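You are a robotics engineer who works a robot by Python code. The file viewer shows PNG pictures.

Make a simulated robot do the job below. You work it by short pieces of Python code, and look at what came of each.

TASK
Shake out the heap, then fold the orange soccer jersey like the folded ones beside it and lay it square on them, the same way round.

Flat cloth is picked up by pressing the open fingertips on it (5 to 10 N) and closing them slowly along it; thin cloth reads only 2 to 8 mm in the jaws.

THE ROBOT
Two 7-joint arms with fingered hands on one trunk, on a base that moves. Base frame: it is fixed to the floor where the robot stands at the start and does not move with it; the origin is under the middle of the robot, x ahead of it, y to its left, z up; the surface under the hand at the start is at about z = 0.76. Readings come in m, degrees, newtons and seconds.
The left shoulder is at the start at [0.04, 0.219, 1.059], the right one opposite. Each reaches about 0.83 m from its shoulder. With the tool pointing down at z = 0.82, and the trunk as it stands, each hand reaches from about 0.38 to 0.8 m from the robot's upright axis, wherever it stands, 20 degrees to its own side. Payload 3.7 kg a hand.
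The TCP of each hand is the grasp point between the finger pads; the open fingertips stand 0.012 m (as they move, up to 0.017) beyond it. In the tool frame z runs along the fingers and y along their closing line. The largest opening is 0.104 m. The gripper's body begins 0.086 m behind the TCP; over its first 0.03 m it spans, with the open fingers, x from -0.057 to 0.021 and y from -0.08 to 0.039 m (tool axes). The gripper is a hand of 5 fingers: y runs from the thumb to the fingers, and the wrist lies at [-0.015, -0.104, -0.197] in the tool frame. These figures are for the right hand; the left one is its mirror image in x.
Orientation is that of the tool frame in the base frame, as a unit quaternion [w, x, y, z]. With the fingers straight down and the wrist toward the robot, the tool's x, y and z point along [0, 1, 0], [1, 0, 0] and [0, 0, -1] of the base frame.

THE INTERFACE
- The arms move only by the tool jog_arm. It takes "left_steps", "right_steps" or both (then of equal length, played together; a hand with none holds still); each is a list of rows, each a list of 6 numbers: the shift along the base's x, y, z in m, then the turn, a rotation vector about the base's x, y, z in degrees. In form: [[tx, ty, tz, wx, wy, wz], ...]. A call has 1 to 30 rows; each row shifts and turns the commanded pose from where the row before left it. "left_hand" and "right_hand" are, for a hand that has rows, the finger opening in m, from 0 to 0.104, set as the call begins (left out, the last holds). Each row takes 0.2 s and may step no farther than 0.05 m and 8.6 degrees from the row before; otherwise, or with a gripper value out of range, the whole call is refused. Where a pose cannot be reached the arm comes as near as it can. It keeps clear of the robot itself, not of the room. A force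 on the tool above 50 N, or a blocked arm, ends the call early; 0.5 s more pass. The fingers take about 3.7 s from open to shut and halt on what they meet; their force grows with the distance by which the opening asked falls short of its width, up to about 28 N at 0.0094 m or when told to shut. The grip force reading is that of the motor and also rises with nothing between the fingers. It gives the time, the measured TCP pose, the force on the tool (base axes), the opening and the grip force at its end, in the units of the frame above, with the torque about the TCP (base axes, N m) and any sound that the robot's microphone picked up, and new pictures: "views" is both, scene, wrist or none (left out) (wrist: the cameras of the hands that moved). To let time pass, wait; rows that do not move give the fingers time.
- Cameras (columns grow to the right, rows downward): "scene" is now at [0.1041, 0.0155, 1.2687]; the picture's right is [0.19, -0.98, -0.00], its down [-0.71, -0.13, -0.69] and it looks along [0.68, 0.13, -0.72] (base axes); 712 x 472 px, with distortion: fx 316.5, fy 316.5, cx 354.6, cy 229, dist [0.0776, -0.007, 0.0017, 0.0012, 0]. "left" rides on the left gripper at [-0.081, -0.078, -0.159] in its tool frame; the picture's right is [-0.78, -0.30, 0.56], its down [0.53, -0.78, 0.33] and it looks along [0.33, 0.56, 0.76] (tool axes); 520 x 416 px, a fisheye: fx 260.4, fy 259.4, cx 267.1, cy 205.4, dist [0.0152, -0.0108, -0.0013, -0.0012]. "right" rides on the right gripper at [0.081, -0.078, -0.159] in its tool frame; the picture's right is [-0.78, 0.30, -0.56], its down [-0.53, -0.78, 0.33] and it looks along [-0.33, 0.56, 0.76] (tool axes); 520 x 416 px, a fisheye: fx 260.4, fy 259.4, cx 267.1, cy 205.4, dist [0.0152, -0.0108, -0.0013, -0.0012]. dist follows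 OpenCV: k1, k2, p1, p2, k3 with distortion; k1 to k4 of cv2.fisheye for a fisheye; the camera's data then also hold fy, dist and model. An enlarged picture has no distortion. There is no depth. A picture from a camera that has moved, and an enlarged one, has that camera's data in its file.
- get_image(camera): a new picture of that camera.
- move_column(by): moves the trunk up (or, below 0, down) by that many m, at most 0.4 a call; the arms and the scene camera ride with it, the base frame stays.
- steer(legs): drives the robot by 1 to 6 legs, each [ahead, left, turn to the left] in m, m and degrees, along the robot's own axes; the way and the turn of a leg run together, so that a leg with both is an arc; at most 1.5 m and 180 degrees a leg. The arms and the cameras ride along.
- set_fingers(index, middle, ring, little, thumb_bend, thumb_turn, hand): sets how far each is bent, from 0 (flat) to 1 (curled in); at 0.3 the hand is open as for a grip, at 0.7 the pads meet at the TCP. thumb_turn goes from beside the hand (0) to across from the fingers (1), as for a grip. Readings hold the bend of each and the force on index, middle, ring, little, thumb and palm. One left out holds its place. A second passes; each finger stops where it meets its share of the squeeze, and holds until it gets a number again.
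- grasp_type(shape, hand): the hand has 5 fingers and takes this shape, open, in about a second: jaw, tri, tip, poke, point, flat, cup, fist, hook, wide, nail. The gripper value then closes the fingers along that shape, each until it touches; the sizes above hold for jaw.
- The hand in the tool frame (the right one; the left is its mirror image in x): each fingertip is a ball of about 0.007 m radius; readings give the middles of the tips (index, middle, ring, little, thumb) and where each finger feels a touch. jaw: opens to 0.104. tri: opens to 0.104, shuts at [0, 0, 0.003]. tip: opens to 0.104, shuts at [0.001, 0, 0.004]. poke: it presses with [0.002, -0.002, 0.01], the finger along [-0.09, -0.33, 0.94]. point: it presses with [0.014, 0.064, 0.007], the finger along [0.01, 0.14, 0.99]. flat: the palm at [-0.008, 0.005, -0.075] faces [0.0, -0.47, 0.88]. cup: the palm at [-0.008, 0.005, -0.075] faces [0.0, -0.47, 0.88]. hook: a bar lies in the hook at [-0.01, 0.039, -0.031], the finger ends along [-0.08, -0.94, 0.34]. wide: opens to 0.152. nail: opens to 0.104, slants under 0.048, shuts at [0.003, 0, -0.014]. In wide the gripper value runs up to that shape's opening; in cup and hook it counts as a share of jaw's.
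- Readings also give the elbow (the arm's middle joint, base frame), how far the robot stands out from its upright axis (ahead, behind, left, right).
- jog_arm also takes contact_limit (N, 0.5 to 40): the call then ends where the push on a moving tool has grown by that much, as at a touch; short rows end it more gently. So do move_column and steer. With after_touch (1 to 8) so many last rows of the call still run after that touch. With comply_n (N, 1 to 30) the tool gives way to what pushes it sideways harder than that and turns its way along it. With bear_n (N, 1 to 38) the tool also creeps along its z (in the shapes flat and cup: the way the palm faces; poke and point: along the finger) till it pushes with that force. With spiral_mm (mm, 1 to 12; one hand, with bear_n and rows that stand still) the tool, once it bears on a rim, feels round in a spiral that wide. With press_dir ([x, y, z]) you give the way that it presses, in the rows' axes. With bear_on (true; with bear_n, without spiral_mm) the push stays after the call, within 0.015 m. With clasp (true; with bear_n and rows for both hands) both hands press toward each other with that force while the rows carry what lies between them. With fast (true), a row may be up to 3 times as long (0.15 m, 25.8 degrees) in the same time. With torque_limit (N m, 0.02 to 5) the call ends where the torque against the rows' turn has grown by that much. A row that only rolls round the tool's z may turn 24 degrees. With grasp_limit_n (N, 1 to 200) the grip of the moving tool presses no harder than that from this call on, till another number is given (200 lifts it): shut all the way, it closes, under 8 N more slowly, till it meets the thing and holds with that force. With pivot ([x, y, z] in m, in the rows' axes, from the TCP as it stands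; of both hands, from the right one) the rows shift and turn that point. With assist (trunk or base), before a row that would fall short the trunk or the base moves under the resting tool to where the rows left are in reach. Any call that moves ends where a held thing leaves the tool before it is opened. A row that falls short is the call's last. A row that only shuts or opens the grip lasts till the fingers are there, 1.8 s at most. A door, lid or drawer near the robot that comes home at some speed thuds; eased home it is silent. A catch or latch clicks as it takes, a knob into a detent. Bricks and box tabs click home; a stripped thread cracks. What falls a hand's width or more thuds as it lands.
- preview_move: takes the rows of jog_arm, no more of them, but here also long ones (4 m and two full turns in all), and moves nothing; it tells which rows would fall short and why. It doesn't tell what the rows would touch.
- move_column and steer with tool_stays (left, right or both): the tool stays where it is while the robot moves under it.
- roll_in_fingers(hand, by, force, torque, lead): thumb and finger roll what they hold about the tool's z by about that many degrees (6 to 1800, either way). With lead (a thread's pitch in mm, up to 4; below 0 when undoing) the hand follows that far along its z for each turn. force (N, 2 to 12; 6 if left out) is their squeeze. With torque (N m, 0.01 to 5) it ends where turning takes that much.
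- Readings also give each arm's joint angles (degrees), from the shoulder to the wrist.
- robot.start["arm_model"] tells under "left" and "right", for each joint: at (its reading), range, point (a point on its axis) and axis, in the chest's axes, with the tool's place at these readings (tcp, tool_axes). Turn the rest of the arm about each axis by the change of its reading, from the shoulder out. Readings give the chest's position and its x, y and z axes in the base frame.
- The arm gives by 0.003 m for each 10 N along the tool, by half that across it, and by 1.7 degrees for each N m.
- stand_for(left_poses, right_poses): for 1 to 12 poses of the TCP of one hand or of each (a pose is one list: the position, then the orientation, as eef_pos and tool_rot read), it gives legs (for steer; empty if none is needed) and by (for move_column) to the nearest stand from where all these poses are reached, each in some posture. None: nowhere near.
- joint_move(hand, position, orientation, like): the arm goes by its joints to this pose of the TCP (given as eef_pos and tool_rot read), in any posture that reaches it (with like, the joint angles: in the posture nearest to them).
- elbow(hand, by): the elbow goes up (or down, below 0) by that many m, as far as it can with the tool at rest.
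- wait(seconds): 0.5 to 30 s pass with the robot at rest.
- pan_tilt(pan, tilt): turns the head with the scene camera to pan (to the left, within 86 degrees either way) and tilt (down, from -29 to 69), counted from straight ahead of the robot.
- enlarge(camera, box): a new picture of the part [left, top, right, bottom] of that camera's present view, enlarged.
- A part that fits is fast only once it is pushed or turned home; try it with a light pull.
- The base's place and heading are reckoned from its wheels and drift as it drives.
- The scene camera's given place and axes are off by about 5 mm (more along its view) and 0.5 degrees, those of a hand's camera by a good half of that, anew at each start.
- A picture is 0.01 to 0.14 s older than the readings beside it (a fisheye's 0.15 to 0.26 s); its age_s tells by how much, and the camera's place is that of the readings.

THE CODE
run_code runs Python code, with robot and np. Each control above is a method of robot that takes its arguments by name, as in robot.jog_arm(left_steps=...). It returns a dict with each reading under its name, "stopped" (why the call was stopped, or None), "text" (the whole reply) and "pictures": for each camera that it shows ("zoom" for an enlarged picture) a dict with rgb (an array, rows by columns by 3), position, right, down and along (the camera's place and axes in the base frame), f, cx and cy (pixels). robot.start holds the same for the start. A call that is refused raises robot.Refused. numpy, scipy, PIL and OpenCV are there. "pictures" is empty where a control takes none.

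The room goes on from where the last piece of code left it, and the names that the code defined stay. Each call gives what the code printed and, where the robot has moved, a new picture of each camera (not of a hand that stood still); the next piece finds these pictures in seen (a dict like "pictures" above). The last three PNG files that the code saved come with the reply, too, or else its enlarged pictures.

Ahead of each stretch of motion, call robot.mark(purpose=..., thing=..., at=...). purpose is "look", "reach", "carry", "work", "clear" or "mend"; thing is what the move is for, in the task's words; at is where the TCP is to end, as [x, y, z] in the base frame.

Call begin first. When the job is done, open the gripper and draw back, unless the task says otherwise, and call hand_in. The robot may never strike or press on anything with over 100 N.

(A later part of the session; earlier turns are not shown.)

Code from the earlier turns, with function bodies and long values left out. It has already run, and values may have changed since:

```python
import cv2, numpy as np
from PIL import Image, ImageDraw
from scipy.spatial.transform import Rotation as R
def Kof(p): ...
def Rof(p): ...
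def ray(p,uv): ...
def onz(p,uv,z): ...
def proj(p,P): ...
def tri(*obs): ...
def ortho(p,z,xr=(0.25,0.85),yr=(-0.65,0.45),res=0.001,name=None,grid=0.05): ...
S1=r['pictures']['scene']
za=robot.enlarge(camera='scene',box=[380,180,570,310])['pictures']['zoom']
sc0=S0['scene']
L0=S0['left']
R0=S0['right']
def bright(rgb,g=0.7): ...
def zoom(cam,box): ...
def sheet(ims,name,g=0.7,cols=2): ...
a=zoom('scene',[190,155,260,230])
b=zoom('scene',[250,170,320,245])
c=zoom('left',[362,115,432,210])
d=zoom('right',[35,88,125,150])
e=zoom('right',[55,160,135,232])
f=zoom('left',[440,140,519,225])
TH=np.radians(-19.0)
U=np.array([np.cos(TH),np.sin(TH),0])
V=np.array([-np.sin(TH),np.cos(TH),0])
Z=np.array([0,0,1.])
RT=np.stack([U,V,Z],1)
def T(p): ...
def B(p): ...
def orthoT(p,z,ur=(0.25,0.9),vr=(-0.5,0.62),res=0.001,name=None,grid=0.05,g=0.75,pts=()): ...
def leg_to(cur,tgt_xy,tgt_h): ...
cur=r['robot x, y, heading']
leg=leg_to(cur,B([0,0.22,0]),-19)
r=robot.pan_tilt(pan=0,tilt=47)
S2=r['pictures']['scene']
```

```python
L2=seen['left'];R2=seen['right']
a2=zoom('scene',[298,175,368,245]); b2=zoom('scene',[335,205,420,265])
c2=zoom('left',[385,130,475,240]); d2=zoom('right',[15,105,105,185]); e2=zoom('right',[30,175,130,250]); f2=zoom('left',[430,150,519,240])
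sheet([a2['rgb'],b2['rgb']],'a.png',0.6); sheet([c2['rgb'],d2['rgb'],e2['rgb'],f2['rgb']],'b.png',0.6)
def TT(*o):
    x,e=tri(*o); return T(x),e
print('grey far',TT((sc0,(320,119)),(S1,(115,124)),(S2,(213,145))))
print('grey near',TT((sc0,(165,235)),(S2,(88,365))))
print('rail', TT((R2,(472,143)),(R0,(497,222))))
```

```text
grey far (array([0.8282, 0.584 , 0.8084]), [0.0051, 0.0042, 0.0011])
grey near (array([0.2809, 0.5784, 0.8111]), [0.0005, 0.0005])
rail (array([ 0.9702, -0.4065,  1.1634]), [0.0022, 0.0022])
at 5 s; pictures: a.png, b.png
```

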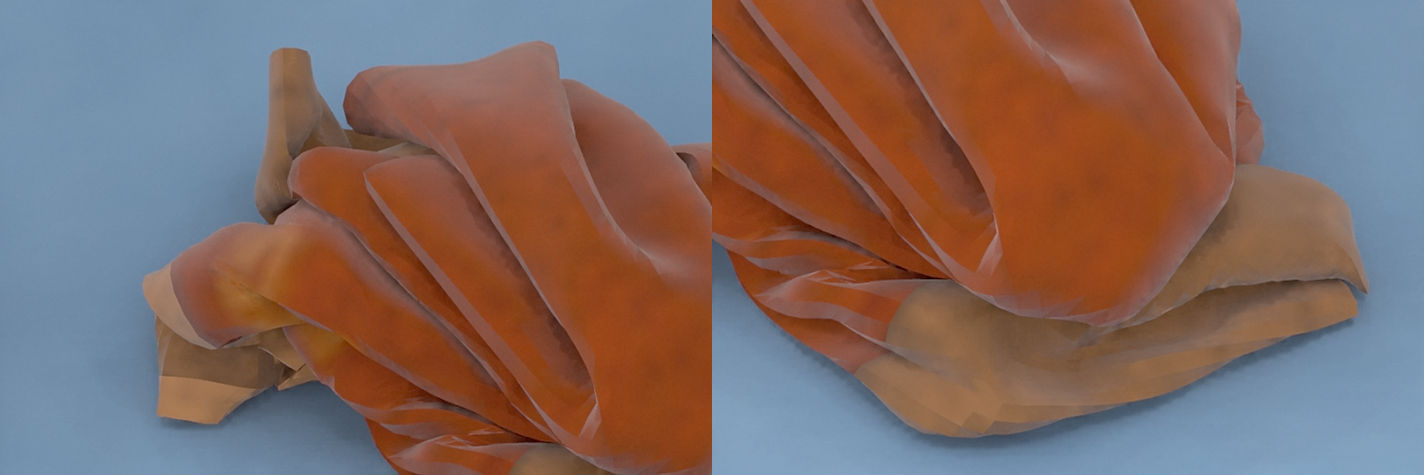

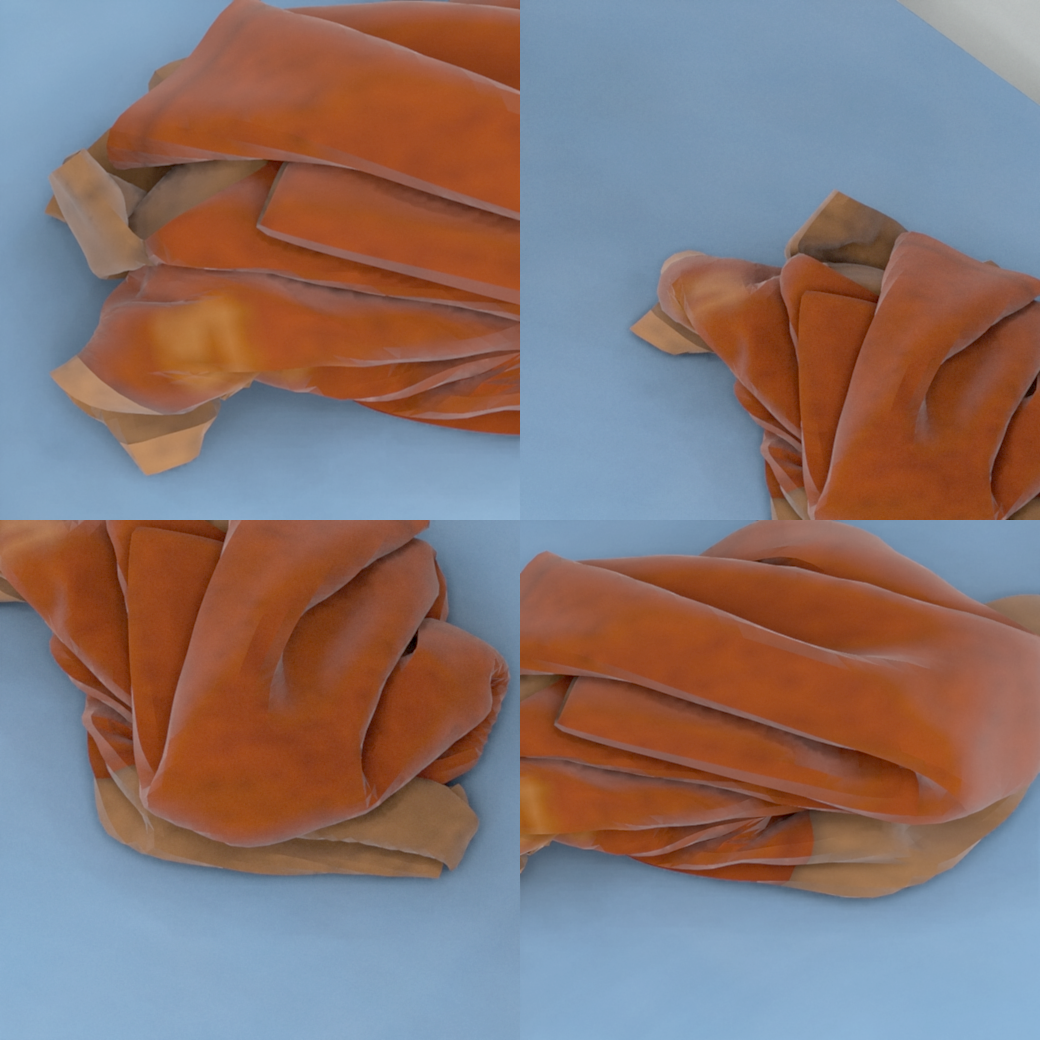

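```python
print('ridge top L',TT((a2,(270,50)),(c2,(50,172)),(a,(281,53)),(c,(127,105))))
print('ridge top R',TT((a2,(307,50)),(c2,(85,150)),(d2,(315,190)),(a,(314,54)),(c,(166,92)),(d,(336,200))))
print('ridge low',TT((a2,(256,190)),(c2,(97,273)),(c,(147,243))))
print('hem corner',TT((a2,(345,105)),(c2,(107,145)),(a,(373,100)),(c,(211,100))))
print('red tip',TT((a2,(290,178)),(c2,(146,250)),(a,(286,178)),(c,(192,222))))
print('hem2',TT((a2,(365,170)),(c2,(258,226)),(d2,(283,293))))
print('cuff low',TT((b2,(645,316)),(e2,(440,357)),(b,(490,350)),(e,(272,415))))
print('cuff up',TT((b2,(654,293)),(e2,(452,349)),(b,(502,330)),(e,(288,410))))
print('cuff far',TT((b2,(635,203)),(e2,(479,303)),(b,(497,255)),(e,(358,357))))
print('bulge',TT((b2,(520,170)),(e2,(368,288)),(b,(352,248)),(e,(200,283))))
print('seam low',TT((b2,(143,372)),(f2,(268,362)),(e2,(93,258))))
AM=robot.start['arm_model']
def fk(side,q):
    m=AM[side];Rm=np.eye(3);t=np.zeros(3);pts=[]
    for i in range(7):
        ax=np.array(m['axis'][i]);ax=ax/np.linalg.norm(ax);p=np.array(m['point'][i])
        pts.append(Rm@p+t)
        Ri=R.from_rotvec(ax*np.radians(q[i]-m['at'][i])).as_matrix()
        t=t+Rm@(p-Ri@p);Rm=Rm@Ri
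    return Rm@np.array(m['tcp'])+t,Rm@np.array(m['tool_axes']).T,pts
R0m=np.array([[0,1,0],[1,0,0],[0,0,-1.]]).T
def ori(yaw=0,pitch=0,roll=0):
    # table frame: yaw about z, pitch>0 fingers forward, roll about the hand's forward axis
    return R.from_matrix(RT)*R.from_euler('z',yaw,degrees=True)*R.from_euler('y',-pitch,degrees=True)*R.from_euler('x',roll,degrees=True)*R.from_matrix(R0m)
def q2R(q): return R.from_quat([q[1],q[2],q[3],q[0]])
def R2q(Rr): x=Rr.as_quat(); return [float(x[3]),float(x[0]),float(x[1]),float(x[2])]
def ypr(Rr):
    e=(R.from_matrix(RT).inv()*Rr*R.from_matrix(R0m).inv()).as_euler('ZYX',degrees=True); return np.array([e[0],-e[1],e[2]])
ST={'r':r}
def pose(side): s=ST['r']; return T(s[side+'_eef_pos']),q2R(s[side+'_tool_rot'])
def show(s=None):
    s=s or ST['r']
    print('t',s['t'],'stopped',s['stopped'],'base',T(list(s['robot x, y, heading'][:2])+[0])[:2],s['robot x, y, heading'][2]+19,'chest z',s['chest position'][2])
    for sd in('left','right'):
        print(' ',sd,T(s[sd+'_eef_pos']),ypr(q2R(s[sd+'_tool_rot'])).round(1),'F',T(s[sd+'_ft_force']).round(1),'w',s[sd+'_grip_width'],'ff',s[sd+'_finger_force'],s[sd+'_finger forces'],'q',s[sd+'_joint angles'])
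def rows_for(side,wps,start=None):
    # wps: list of (pos_table, Rotation or None, n_rows)
    p,Rr=start or pose(side); rows=[]
    for P,Q,n in wps:
        P=p if P is None else np.array(P,float); Q=Rr if Q is None else Q
        d=B(P-p)/n; w=(Q*Rr.inv()).as_rotvec(degrees=True)/n
        rows+= [[float(x) for x in np.r_[d,w]]]*n
        p,Rr=P,Q
    return rows
from scipy.interpolate import PchipInterpolator
def smooth(side,keys,start=None):
    # keys: list of (row index, pos_table, (yaw,pitch,roll)); flowing path through them
    p,Rr=start or pose(side)
    ts=[0]+[k[0] for k in keys]; X=[np.r_[p,ypr(Rr)]]
    for k in keys: X.append(np.r_[X[-1][:3] if k[1] is None else k[1],X[-1][3:] if k[2] is None else k[2]])
    f=PchipInterpolator(ts,np.array(X)); Y=f(np.arange(ts[-1]+1)); rows=[]
    for i in range(1,len(Y)):
        w=(ori(*Y[i,3:])*ori(*Y[i-1,3:]).inv()).as_rotvec(degrees=True)
        rows.append([float(x) for x in np.r_[B(Y[i,:3]-Y[i-1,:3]),w]])
    return rows
def chk(*rs):
    for rows in rs:
        A=np.array(rows); print('rows',len(A),'max step',np.linalg.norm(A[:,:3],axis=1).max().round(4),np.linalg.norm(A[:,3:],axis=1).max().round(1))
def jog(**k):
    s=robot.jog_arm(**k); ST['r']=s; show(s); return s
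def prev(**k):
    s=robot.preview_move(**k); print(s['text']); return s
def mark(purpose,thing,at): robot.mark(purpose=purpose,thing=thing,at=[float(x) for x in B(at)])
show()
p_,R_,pts=fk('left',r['left_joint angles']); print(p_,pts[3])
```

```text
ridge top L (array([0.6381, 0.2919, 0.8382]), [0.0031, 0.0037, 0.0032, 0.0031])
ridge top R (array([0.6346, 0.2802, 0.8411]), [0.0032, 0.0028, 0.002, 0.0037, 0.0027, 0.0005])
ridge low (array([0.606 , 0.298 , 0.8093]), [0.0032, 0.0025, 0.0021])
hem corner (array([0.6462, 0.2695, 0.8124]), [0.0005, 0.0006, 0.0013, 0.002])
red tip (array([0.6001, 0.2845, 0.8202]), [0.002, 0.0015, 0.0006, 0.0012])
hem2 (array([0.5823, 0.2586, 0.8356]), [0.0048, 0.0029, 0.0048])
cuff low (array([0.5237, 0.0936, 0.7706]), [0.0035, 0.0032, 0.0022, 0.0028])
cuff up (array([0.5283, 0.0908, 0.7746]), [0.0039, 0.0027, 0.0013, 0.0024])
cuff far (array([0.5535, 0.0932, 0.7819]), [0.0042, 0.0032, 0.0022, 0.0033])
bulge (array([0.5294, 0.1301, 0.8156]), [0.005, 0.0035, 0.0033, 0.0037])
seam low (array([0.5002, 0.2246, 0.7734]), [0.0036, 0.002, 0.0039])
t 4.7 stopped None base [0.0032 0.2159] 0.1999999999999993 chest z 1.0587
  left [0.5357 0.4385 1.0027] [-0.2 -0.3  0.2] F [ 0.1 -0.2  0. ] w 0.1037 ff 0.0 [0.0, 0.0, 0.0, 0.0, 0.0, 0.0] q [85.2, 45.8, -55.8, 102.5, 63.3, -97.2, 46.0]
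  right [ 0.5228 -0.0286  1.0502] [ 0.  -0.3 -0.1] F [ 0.1 -0.3 -0.2] w 0.1037 ff 0.0 [0.1, 0.1, 0.0, 0.1, 0.0, 0.0] q [96.3, 50.0, -61.6, 100.5, -108.3, 97.3, -135.5]
[ 0.5295  0.2214 -0.0537] [ 0.271   0.4352 -0.0073]
at 5 s; pictures: none, as the robot has not moved
```

```python
Ls=smooth('left',[(12,(0.626,0.295,0.875),(-80,0,0))])
Rs=smooth('right',[(12,(0.545,0.106,0.835),(0,0,0))])
chk(Ls,Rs)
pv=prev(left_steps=Ls,right_steps=Rs)
```

```text
rows 12 max step 0.0177 6.6
rows 12 max step 0.0212 0.0
every row is in reach
left fingertips at the last pose, as now bent (base frame): [[0.672, 0.019, 0.873], [0.689, 0.015, 0.872], [0.705, 0.011, 0.876], [0.72, 0.012, 0.895], [0.696, 0.133, 0.874]]
right fingertips at the last pose, as now bent (base frame): [[0.606, -0.09, 0.833], [0.601, -0.106, 0.832], [0.596, -0.122, 0.836], [0.589, -0.136, 0.855], [0.493, -0.057, 0.834]]
at 5 s; pictures: scene
```

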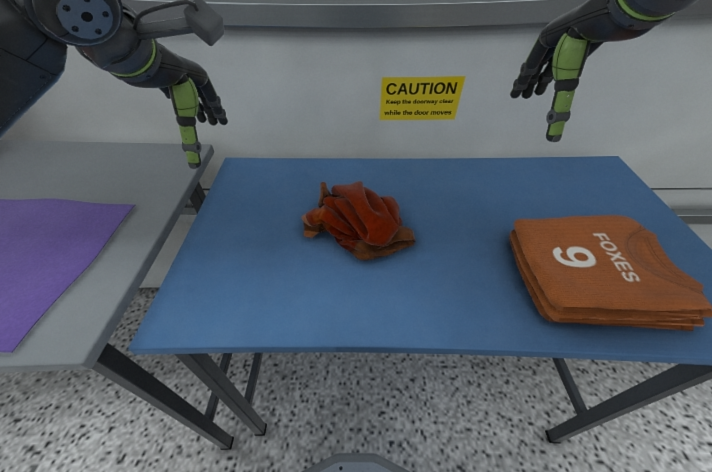

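```python
mark('reach','sleeve ends of the orange soccer jersey',(0.626,0.295,0.875))
s=jog(left_steps=Ls,right_steps=Rs,left_hand=0.034,right_hand=0.068)
print(s['left_fingertips'],s['right_fingertips'],s['left_elbow'],s['right_elbow'])
a3=zoom('scene',[290,150,430,270]); c3=zoom('left',[200,170,400,330]); d3=zoom('right',[100,160,330,350])
sheet([a3['rgb'],c3['rgb'],d3['rgb']],'a.png',0.65,cols=3)
```

```text
t 8.2 stopped None base [0.0032 0.2159] 0.1999999999999993 chest z 1.0588
  left [0.6253 0.2942 0.8759] [-79.9  -0.1   0.1] F [-0.   0.1 -0.1] w 0.0329 ff 0.0 [0.0, 0.0, 0.0, 0.0, 0.1, 0.1] q [79.2, 14.5, -55.0, 45.7, 89.3, -82.6, -54.3]
  right [0.545  0.1062 0.8359] [0.  0.1 0.2] F [ 0.3 -0.1 -0.1] w 0.0677 ff 0.0 [0.0, 0.0, 0.1, 0.0, 0.0, 0.1] q [76.0, 35.3, -76.6, 104.4, -134.0, 82.7, -112.9]
[[-0.0055, 0.024, 0.0039], [0.0105, 0.0236, 0.0048], [0.0266, 0.0247, 0.0002], [0.043, 0.0272, -0.012], [0.0, -0.025, 0.0029]] [[0.0055, 0.041, 0.0048], [-0.0106, 0.0404, 0.0036], [-0.0266, 0.042, 0.0], [-0.0431, 0.043, -0.013], [0.0008, -0.041, 0.0034]] [0.4939, 0.358, 1.0119] [0.235, -0.2598, 0.998]
at 8 s; pictures: scene, right, left
```

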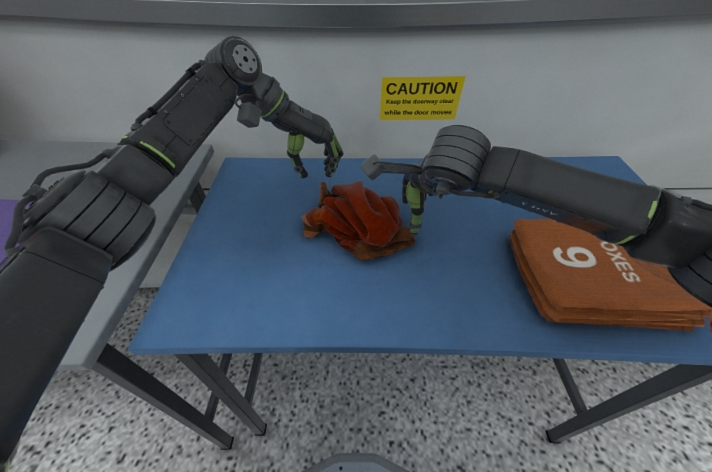

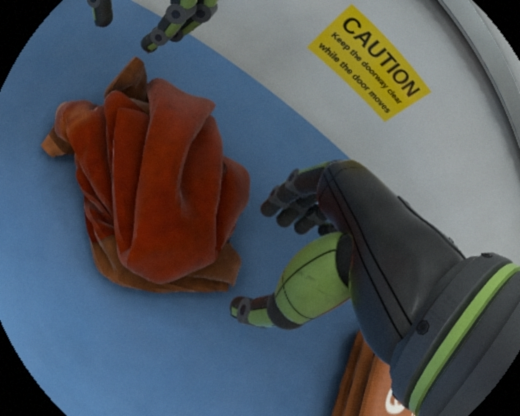

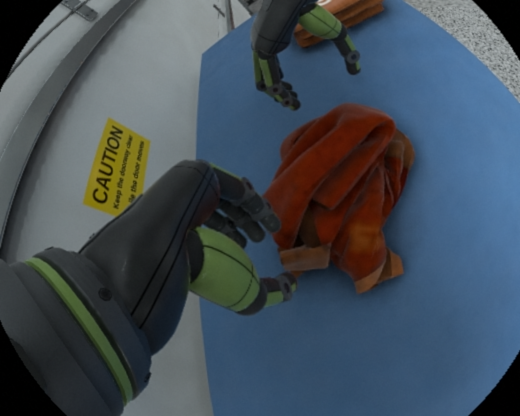

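```python
def tips(side,P=None,Q=None):
    p,Rr=pose(side); P=p if P is None else np.array(P); Q=Q or Rr
    return P+T(Q.apply(np.array(ST['r'][side+'_fingertips'])))
def ov(p,pts,col=(0,255,0),im=None):
    im=np.ascontiguousarray(p['rgb']).copy() if im is None else im
    for q in np.array(pts).reshape(-1,3):
        uv=proj(p,B(q)); cv2.circle(im,(int(round(uv[0])),int(round(uv[1]))),4,col,1)
    return im
gl=tips('left',(0.626,0.294,0.826)); gr=tips('right',(0.545,0.106,0.772))
sheet([ov(z_,np.r_[gl,gr]) for z_ in (a3,c3,d3)],'a.png',0.65,cols=3)
```

```text
at 8 s; pictures: none, as the robot has not moved
```

View /workdir/runs/start0/a.png

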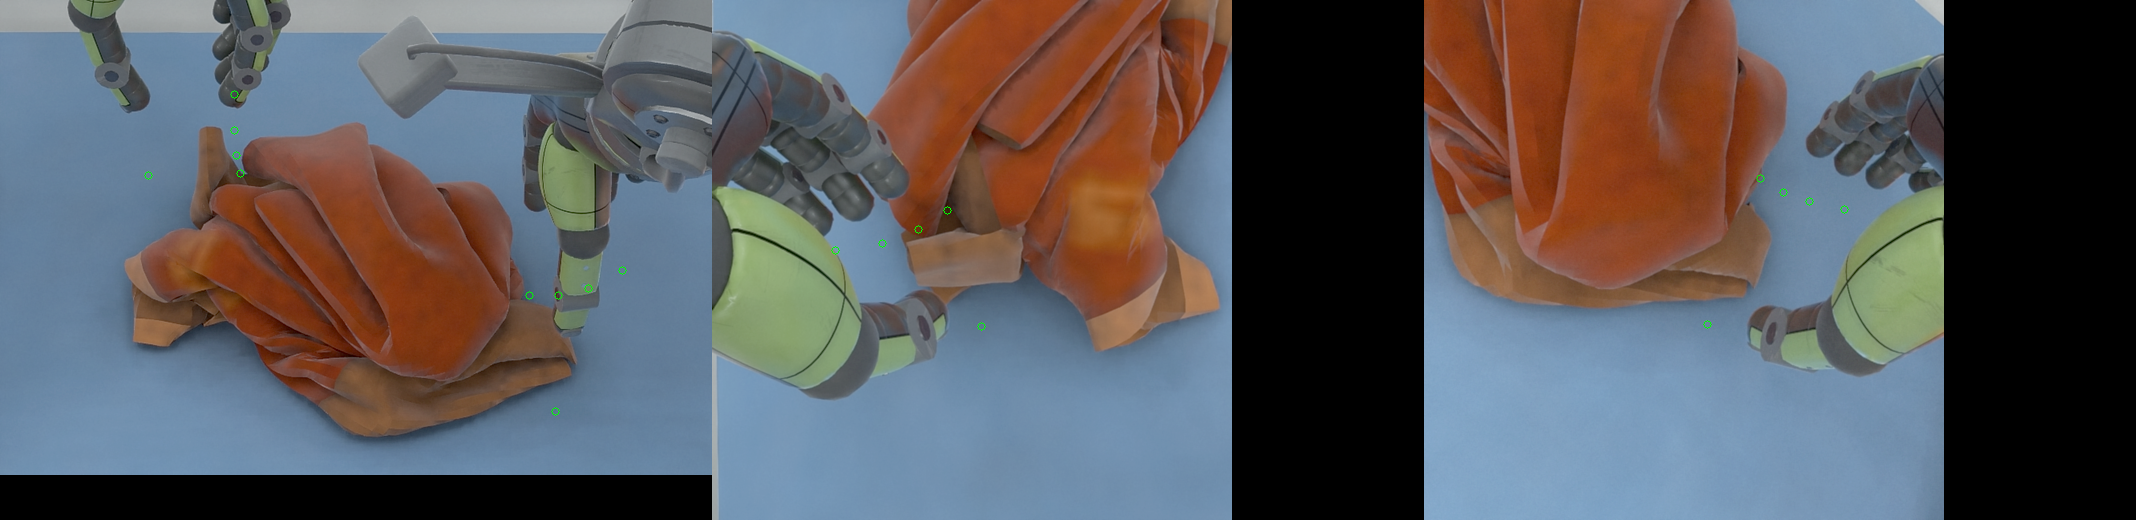

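```python
mark('reach','sleeve ends of the orange soccer jersey',(0.623,0.295,0.825))
Ls=smooth('left',[(5,(0.623,0.295,0.824),(-80,0,0))])
Rs=smooth('right',[(5,(0.545,0.106,0.773),(0,0,0))])
s=jog(left_steps=Ls,right_steps=Rs)
a3=zoom('scene',[290,160,430,280]); c3=zoom('left',[220,170,380,330]); d3=zoom('right',[170,170,330,340])
sheet([a3['rgb'],c3['rgb'],d3['rgb']],'a.png',0.65,cols=2)
```

```text
t 9.7 stopped None base [0.0032 0.2159] 0.1999999999999993 chest z 1.0588
  left [0.6231 0.2951 0.8242] [-79.9  -0.    0.1] F [-0.1 -0.6  0. ] w 0.0329 ff 0.0 [0.0, 0.0, 0.1, 0.0, 0.0, 0.1] q [73.8, 15.0, -55.0, 46.6, 87.8, -78.8, -56.7]
  right [0.5444 0.106  0.7731] [ 0.   0.  -0.2] F [0.1 0.  0.2] w 0.0677 ff 0.1 [0.0, 0.1, 0.0, 0.1, 0.1, 0.0] q [70.3, 34.9, -80.5, 102.2, -140.7, 77.0, -110.6]
at 10 s; pictures: scene, right, left, a.png
```

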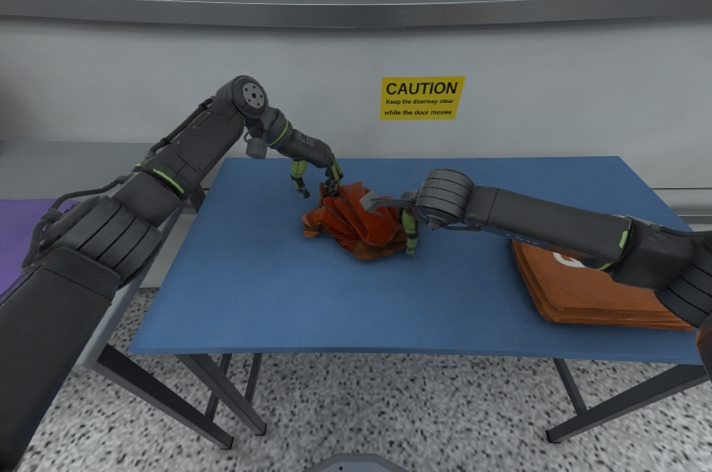

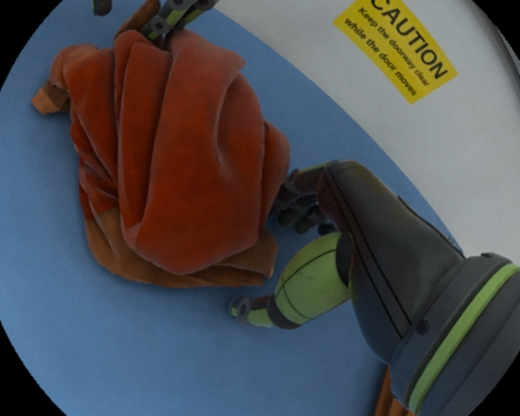

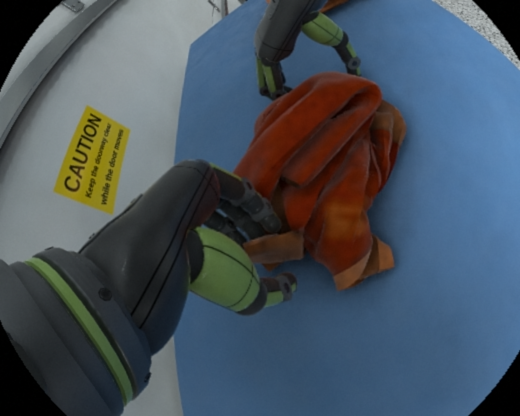

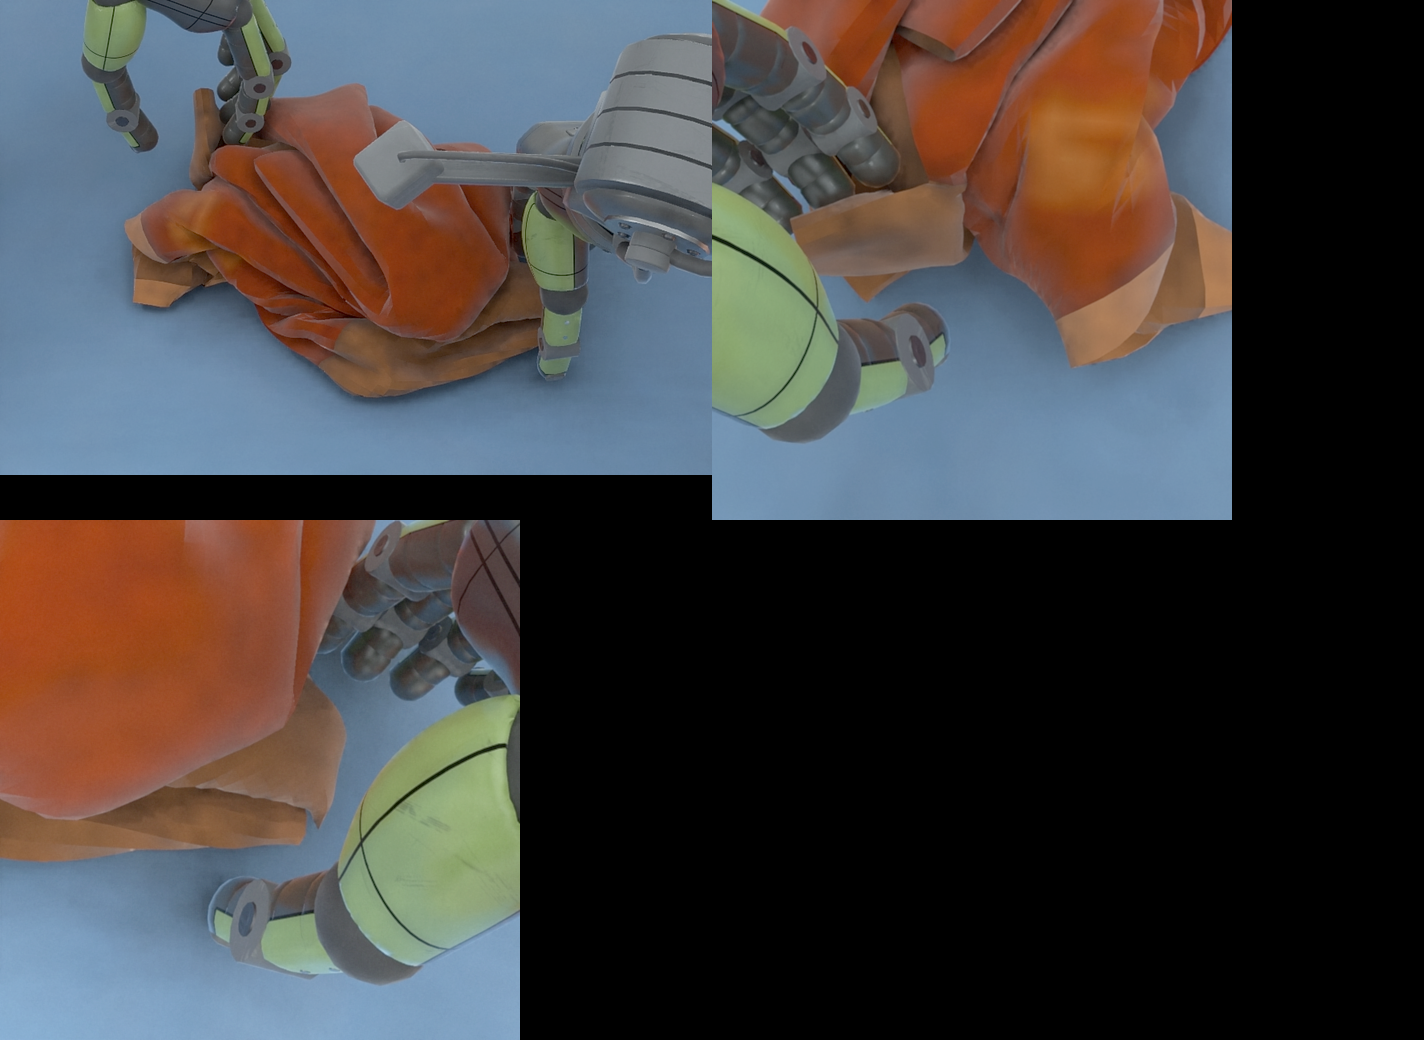

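```python
Z6=[0.,0,0,0,0,0]
mark('reach','sleeve ends of the orange soccer jersey',(0.623,0.295,0.822))
s=jog(left_steps=[[0,0,-0.002,0,0,0]]+[Z6]*3,right_steps=[[0,0,-0.002,0,0,0]]+[Z6]*3,left_hand=0.0,right_hand=0.0)
print(s['text'])
a3=zoom('scene',[290,160,430,280]); c3=zoom('left',[220,170,380,330]); d3=zoom('right',[170,170,330,340])
sheet([c3['rgb'],d3['rgb']],'a.png',0.65,cols=2)
```

```text
t 11.0 stopped None base [0.0032 0.2159] 0.1999999999999993 chest z 1.0588
  left [0.6229 0.2952 0.822 ] [-79.9  -0.    0.1] F [ 0.  -0.1 -0.3] w 0.0 ff 0.1 [0.1, 0.0, 0.0, 0.0, 0.0, 0.1] q [73.7, 14.9, -55.0, 46.4, 87.7, -78.6, -56.9]
  right [0.5439 0.1054 0.7713] [ 0.   0.  -0.2] F [ 0.1 -0.1  0.5] w 0.0391 ff 0.1 [0.0, 0.0, 0.0, 0.0, 0.3, 0.0] q [70.1, 34.9, -80.6, 102.1, -140.9, 76.8, -110.5]
t: 11.0
left_eef_pos: [0.6851, 0.0763, 0.822]
left_tool_rot: [0.0, 0.997, -0.078, 0.001]
left_ft_force: [0.0, -0.1, -0.3]
left_mean force: [0.02, -0.11, -0.32]
left_wrist_torque: [0.0, 0.0, -0.01]
left_grip_width: 0.0
left_finger_force: 0.1
left_shape: jaw
left_bend: [0.68, 0.69, 0.69, 0.69, 0.69, 1.0]
left_finger forces: [0.1, 0.0, 0.0, 0.0, 0.0, 0.1]
left_fingertips: [[-0.0058, 0.0063, 0.0045], [0.0116, 0.0083, 0.0041], [0.0272, 0.0074, 0.0001], [0.0434, 0.0106, -0.012], [-0.0005, -0.0086, 0.0023]]
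left_joint angles: [73.7, 14.9, -55.0, 46.4, 87.7, -78.6, -56.9]
left_elbow: [0.488, 0.3632, 0.9831]
right_eef_pos: [0.5486, -0.0774, 0.7713]
right_tool_rot: [0.001, 0.814, 0.581, -0.001]
right_ft_force: [0.1, -0.1, 0.5]
right_mean force: [-0.01, -0.1, 0.17]
right_wrist_torque: [0.01, 0.04, 0.01]
right_grip_width: 0.0391
right_finger_force: 0.1
right_shape: jaw
right_bend: [0.56, 0.56, 0.56, 0.54, 0.54, 1.0]
right_finger forces: [0.0, 0.0, 0.0, 0.0, 0.3, 0.0]
right_fingertips: [[0.0065, 0.0256, 0.0035], [-0.0109, 0.0251, 0.0043], [-0.0275, 0.0256, -0.0003], [-0.0434, 0.0302, -0.0118], [0.0, -0.0287, 0.0029]]
right_touch: [-, -, -, -, [0.0041, -0.0328, 0.0119]]
right_joint angles: [70.1, 34.9, -80.6, 102.1, -140.9, 76.8, -110.5]
right_elbow: [0.2281, -0.256, 0.9699]
left joints allow a turn about the tool's z of: [10.0, -160.0]
right joints allow a turn about the tool's z of: [140.0, -40.0]
trunk travel left (down, up): [-0.296, 0.175]
robot x, y, heading: [0.0733, 0.2031, -18.8]
stands out: [0.69, 0.4, 0.36, 0.45]
chest position: [0.0755, 0.2026, 1.0588]
chest axes: [[0.946, -0.3242, -0.0027], [0.3242, 0.946, 0.0003], [0.0025, -0.0011, 1.0]]
head pan, tilt: [0.1, 46.9]
at 12 s; pictures: scene, right, left, a.png
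```

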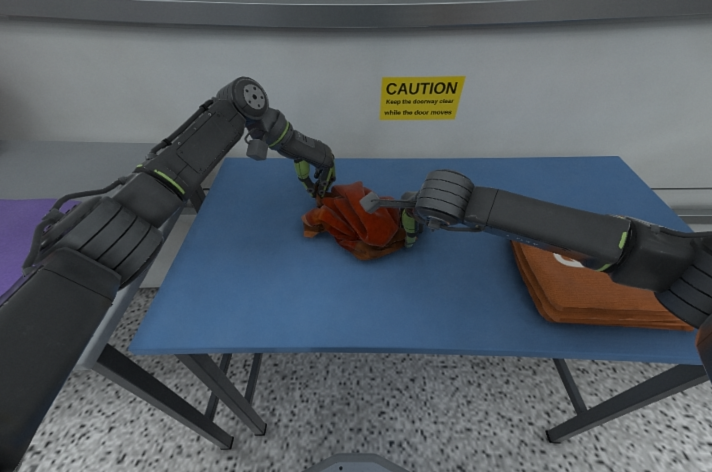

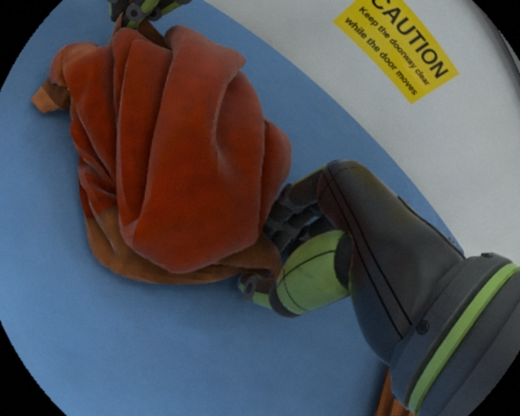

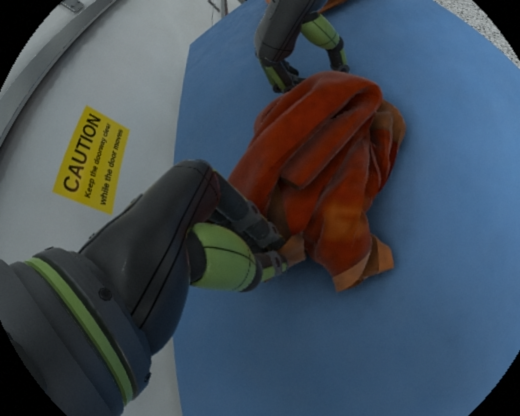

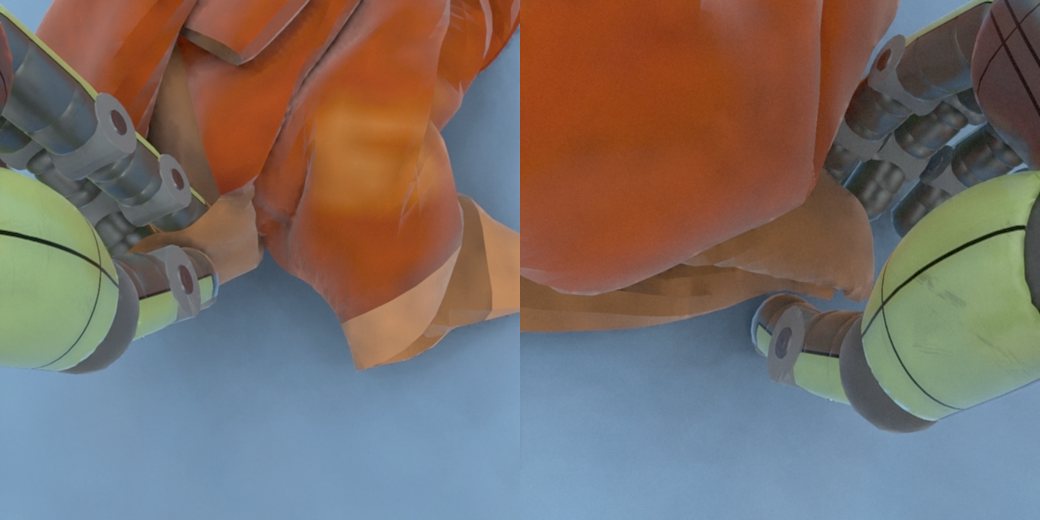

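```python
s=robot.wait(seconds=1.0); ST['r']=s; show(s); print(s['left_fingertips'],s['right_fingertips'],s.get('left_touch'),s.get('right_touch'))
c3=zoom('left',[220,170,380,330]); d3=zoom('right',[170,170,330,340])
sheet([c3['rgb'],d3['rgb']],'a.png',0.65,cols=2)
```

```text
t 13.5 stopped None base [0.0032 0.2159] 0.1999999999999993 chest z 1.0588
  left [0.6228 0.2953 0.822 ] [-79.9  -0.    0.1] F [ 0.1 -0.2 -0.3] w 0.0 ff 28.4 [0.0, 0.0, 0.0, 0.1, 0.0, 0.0] q [73.7, 14.8, -55.0, 46.3, 87.7, -78.6, -56.9]
  right [0.544  0.1057 0.7717] [ 0.   0.  -0.2] F [-0.1  0.4  2.2] w 0.0 ff 28.3 [0.1, 0.0, 0.1, 0.0, 0.1, 0.0] q [70.1, 34.9, -80.5, 102.1, -140.8, 76.8, -110.6]
[[-0.0078, 0.0035, 0.0043], [0.0077, 0.0034, 0.004], [0.0269, 0.0001, 0.0008], [0.0431, 0.0017, -0.012], [-0.0003, -0.0084, 0.004]] [[0.0074, 0.0034, 0.005], [-0.0076, 0.0026, 0.005], [-0.0269, -0.0007, 0.0007], [-0.0433, 0.0024, -0.0121], [-0.0002, -0.0087, 0.004]] None None
at 14 s; pictures: scene, right, a.png
```

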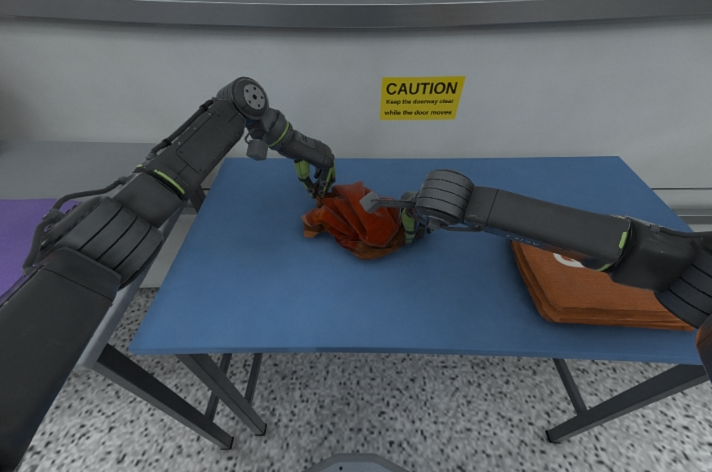

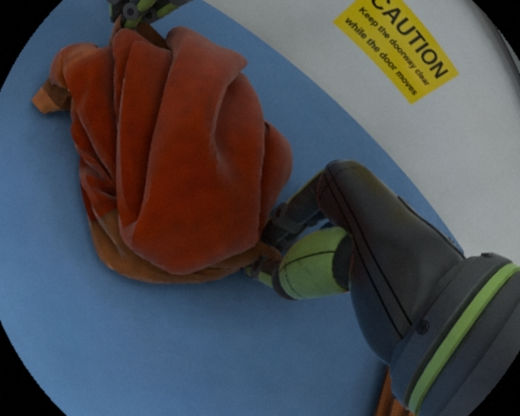

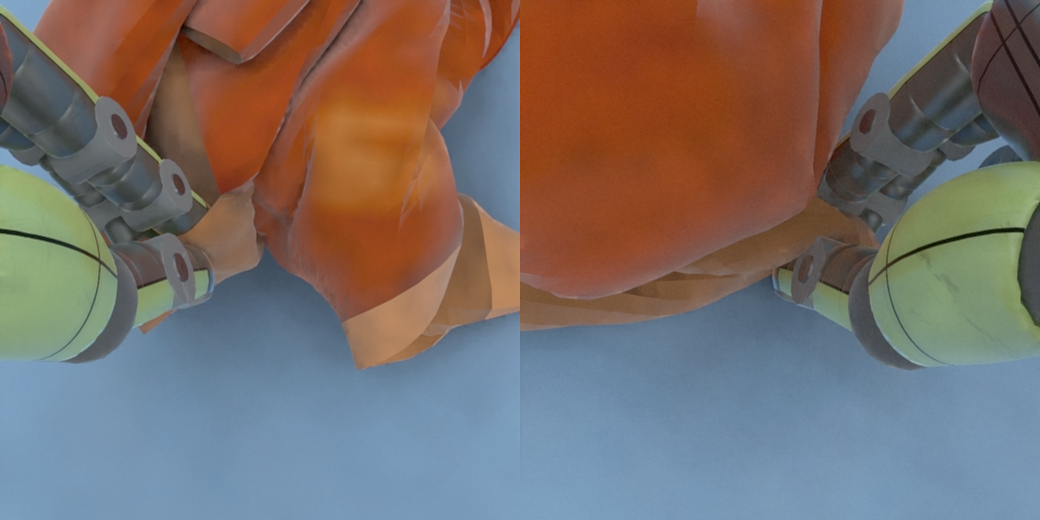

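```python
Ls=smooth('left',[(4,(0.615,0.32,0.90),(-74,0,0)),(14,(0.55,0.43,1.10),(-25,20,0))])
Rs=smooth('right',[(4,(0.54,0.085,0.86),(2,0,0)),(14,(0.55,0.03,1.10),(15,20,0))])
chk(Ls,Rs)
pv=robot.preview_move(left_steps=Ls,right_steps=Rs); print(pv['text'][:300])
if pv['text'].startswith('every row'):
    mark('work','shake out the heap',(0.55,0.43,1.10))
    s=jog(left_steps=Ls,right_steps=Rs)
```

```text
rows 14 max step 0.0265 7.9
rows 14 max step 0.026 3.8
every row is in reach
left fingertips at the last pose, as now bent (base frame): [[0.659, 0.219, 1.098], [0.668, 0.23, 1.098], [0.679, 0.247, 1.099], [0.688, 0.26, 1.112], [0.655, 0.232, 1.094]]
right fingertips at the last pose, as now bent (base frame): [[0.536, -0.143, 1.096], [0.534, -0.158, 1.
t 17.5 stopped None base [0.0032 0.2159] 0.1999999999999993 chest z 1.0585
  left [0.5492 0.4297 1.1   ] [-25.4  20.   -0.2] F [ 0.  -0.7 -1.2] w 0.0 ff 27.6 [0.0, 0.0, 0.0, 0.0, 0.1, 0.1] q [85.3, 51.1, -44.8, 101.5, 74.3, -77.9, 19.8]
  right [0.5496 0.0308 1.099 ] [14.7 19.8 -0.2] F [ 0.1  0.3 -0.5] w 0.0 ff 27.7 [0.0, 0.0, 0.0, 0.0, 0.0, 0.1] q [95.9, 49.8, -59.7, 106.3, -113.7, 78.9, -140.5]
at 18 s; pictures: scene, right, left
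```

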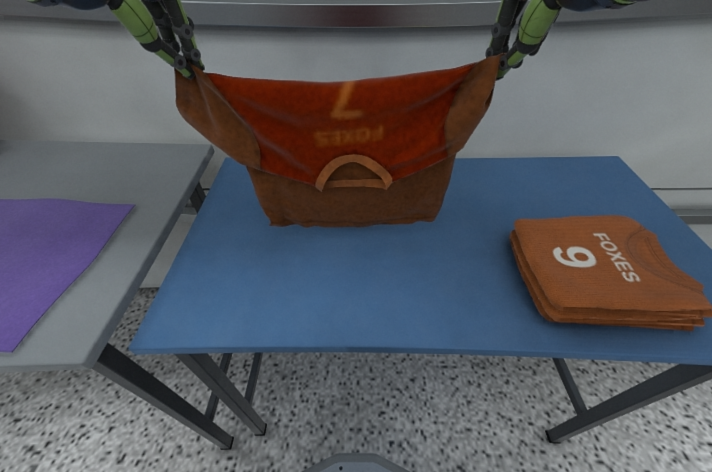

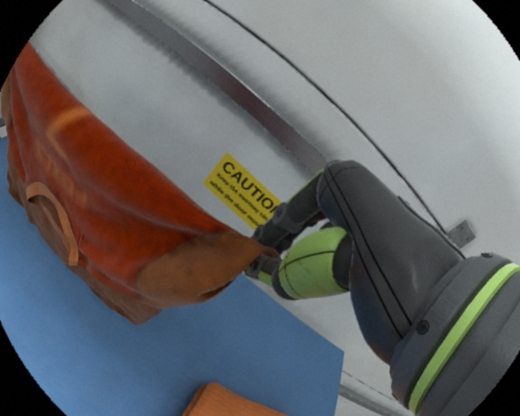

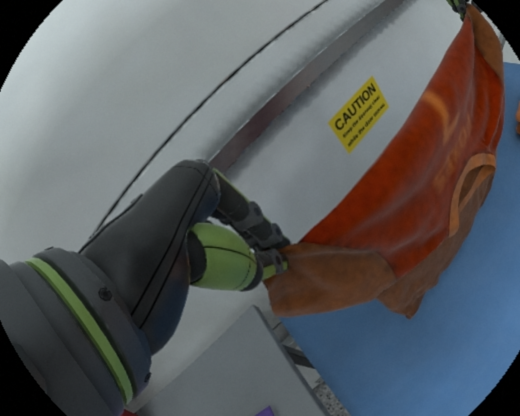

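```python
S4=seen['scene'];L4=seen['left'];R4=seen['right']
a4=zoom('scene',[165,40,520,240]); c4=zoom('left',[255,0,519,330]); d4=zoom('right',[0,40,290,340])
sheet([a4['rgb'],c4['rgb'],d4['rgb']],'a.png',0.6,cols=2)
```

```text
at 19 s; pictures: a.png
```

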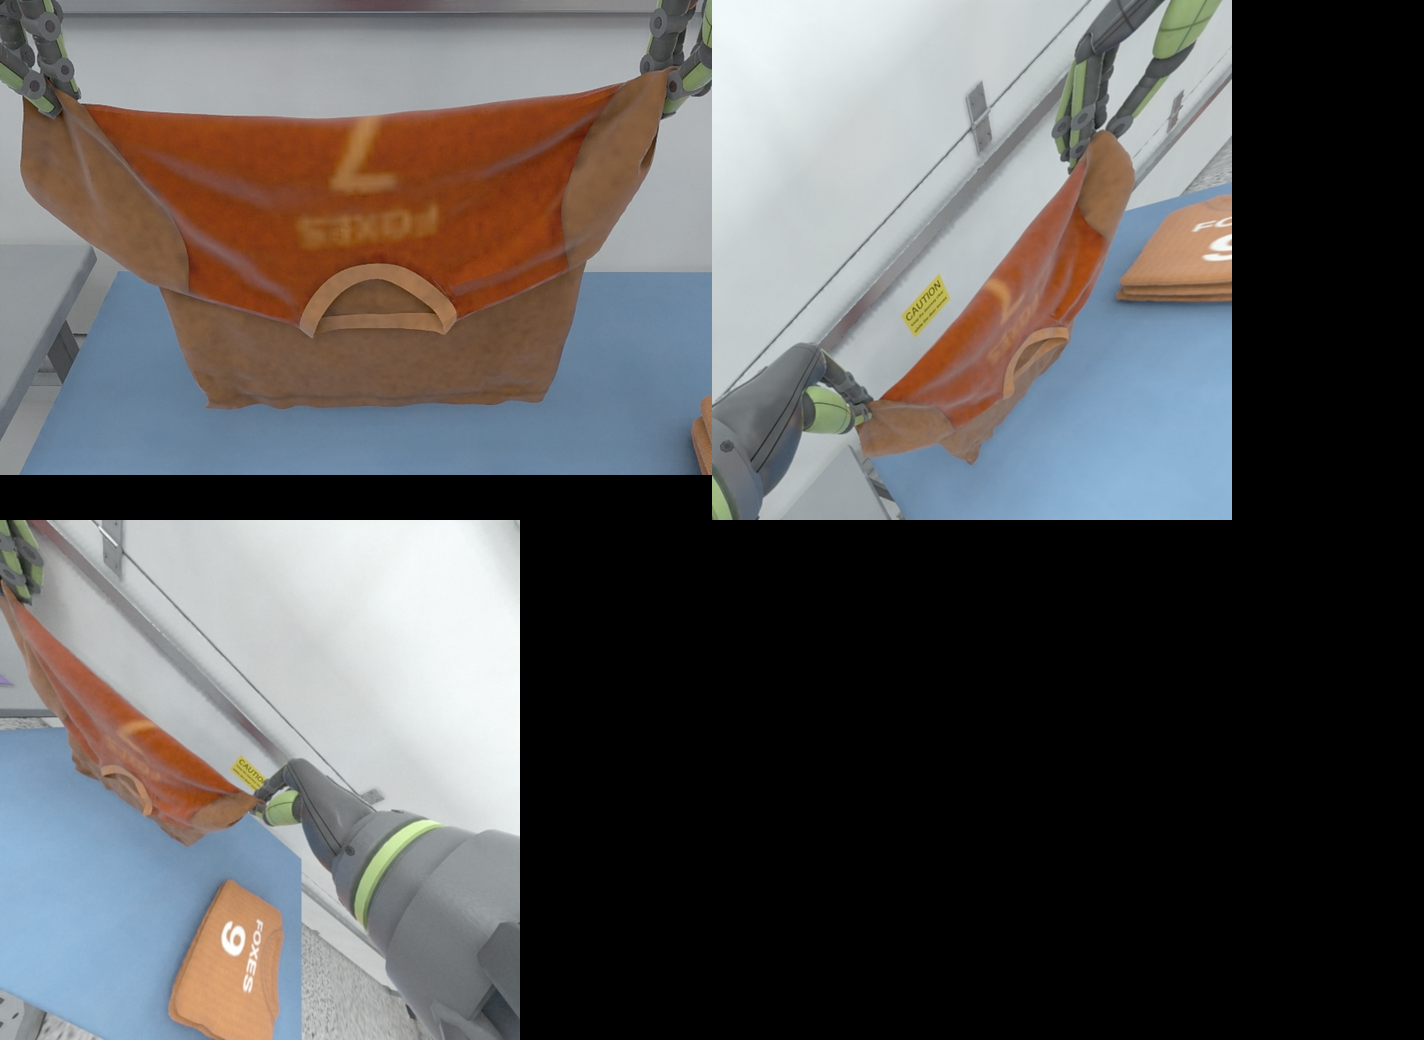

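```python
print('collar L',TT((a4,(312,337)),(c4,(298,398)),(d4,(101,253))))
print('collar R',TT((a4,(446,333)),(c4,(357,337)),(d4,(150,295))))
print('shoulder L',TT((a4,(188,291)),(c4,(243,427))))
print('shoulder R',TT((a4,(571,266)),(c4,(394,240)),(d4,(200,311))))
print('hem L',TT((a4,(207,408)),(c4,(260,464)),(S4,(271,225)),(L4,(408,319))))
print('hem R',TT((a4,(543,401)),(d4,(189,326)),(R4,(140,324))))
print('cuff top L',TT((a4,(23,180)),(c4,(159,457)),(L4,(273,315))))
def onplane(p,uv,ax,val):
    d=T(ray(p,uv)); o=T(p['position']); t=(val-o[ax])/d[:,ax]; return (o+d*t[:,None]).squeeze()
for n,uv in [('top mid',(360,118)),('hemL',(207,408)),('hemR',(543,401)),('sideL',(160,290)),('sideR',(586,262)),('pitL',(82,106)),('pitR',(625,84))]:
    print(n,onplane(a4,uv,0,0.555))
```

```text
collar L (array([0.5179, 0.2755, 0.9195]), [0.0018, 0.0024, 0.0012])
collar R (array([0.508 , 0.1599, 0.9303]), [0.0059, 0.0036, 0.0051])
shoulder L (array([0.5281, 0.3687, 0.9599]), [0.0011, 0.0011])
shoulder R (array([0.5096, 0.0713, 1.0023]), [0.0102, 0.0075, 0.0052])
hem L (array([0.5353, 0.3845, 0.8164]), [0.0011, 0.0017, 0.003, 0.0037])
hem R (array([0.5523, 0.0544, 0.809 ]), [0.0037, 0.003, 0.0023])
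cuff top L (array([0.5458, 0.4729, 1.0434]), [0.0009, 0.0059, 0.0067])
top mid [0.555  0.2318 1.0825]
hemL [0.555  0.3912 0.7969]
hemR [0.555  0.0573 0.8081]
sideL [0.555  0.4028 0.9403]
sideR [0.555  0.0522 0.9686]
pitL [0.555  0.418  1.0901]
pitR [0.555  0.0583 1.1045]
at 19 s; pictures: none, as the robot has not moved
```

```python
Ls=smooth('left',[(4,(0.46,0.425,1.075),(-22,15,0)),(7,(0.52,0.425,1.01),(-20,15,0)),(11,(0.63,0.425,0.89),(-20,18,0)),(16,(0.735,0.425,0.795),(-20,22,0))])
Rs=smooth('right',[(4,(0.46,0.035,1.075),(15,15,0)),(7,(0.52,0.035,1.01),(15,15,0)),(11,(0.63,0.035,0.89),(15,18,0)),(16,(0.735,0.035,0.795),(15,22,0))])
chk(Ls,Rs)
pv=robot.preview_move(left_steps=Ls,right_steps=Rs); print(pv['text'][:300])
if pv['text'].startswith('every row'):
    mark('work','spread the orange soccer jersey',(0.735,0.425,0.795))
    s=jog(left_steps=Ls,right_steps=Rs)
    S5=robot.get_image(camera='scene')['pictures']['scene']
    orthoT(S5,0.765,ur=(0.28,0.88),vr=(-0.15,0.6),name='o1.png')
```

```text
rows 16 max step 0.0434 2.1
rows 16 max step 0.0434 1.8
every row is in reach
left fingertips at the last pose, as now bent (base frame): [[0.834, 0.154, 0.792], [0.842, 0.166, 0.793], [0.85, 0.184, 0.794], [0.859, 0.198, 0.807], [0.831, 0.167, 0.789]]
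right fingertips at the last pose, as now bent (base frame): [[0.714, -0.2, 0.793], [0.711, -0.215, 0.7
t 23.1 stopped None base [0.0032 0.2159] 0.1999999999999993 chest z 1.059
  left [0.7348 0.4256 0.7949] [-19.8  21.6   0.1] F [-0.2 -0.5 -1.7] w 0.0 ff 28.2 [0.0, 0.1, 0.0, 0.1, 0.1, 0.0] q [63.1, 31.2, -58.5, 59.2, 59.7, -32.9, 2.5]
  right [0.7349 0.0355 0.7956] [15.2 21.8  0.2] F [ 0.4 -0.2  0.1] w 0.0 ff 28.2 [0.0, 0.1, 0.0, 0.0, 0.1, 0.0] q [69.0, 31.3, -72.9, 62.7, -132.1, 30.8, -152.0]
at 23 s; pictures: scene, right, left, o1.png
```

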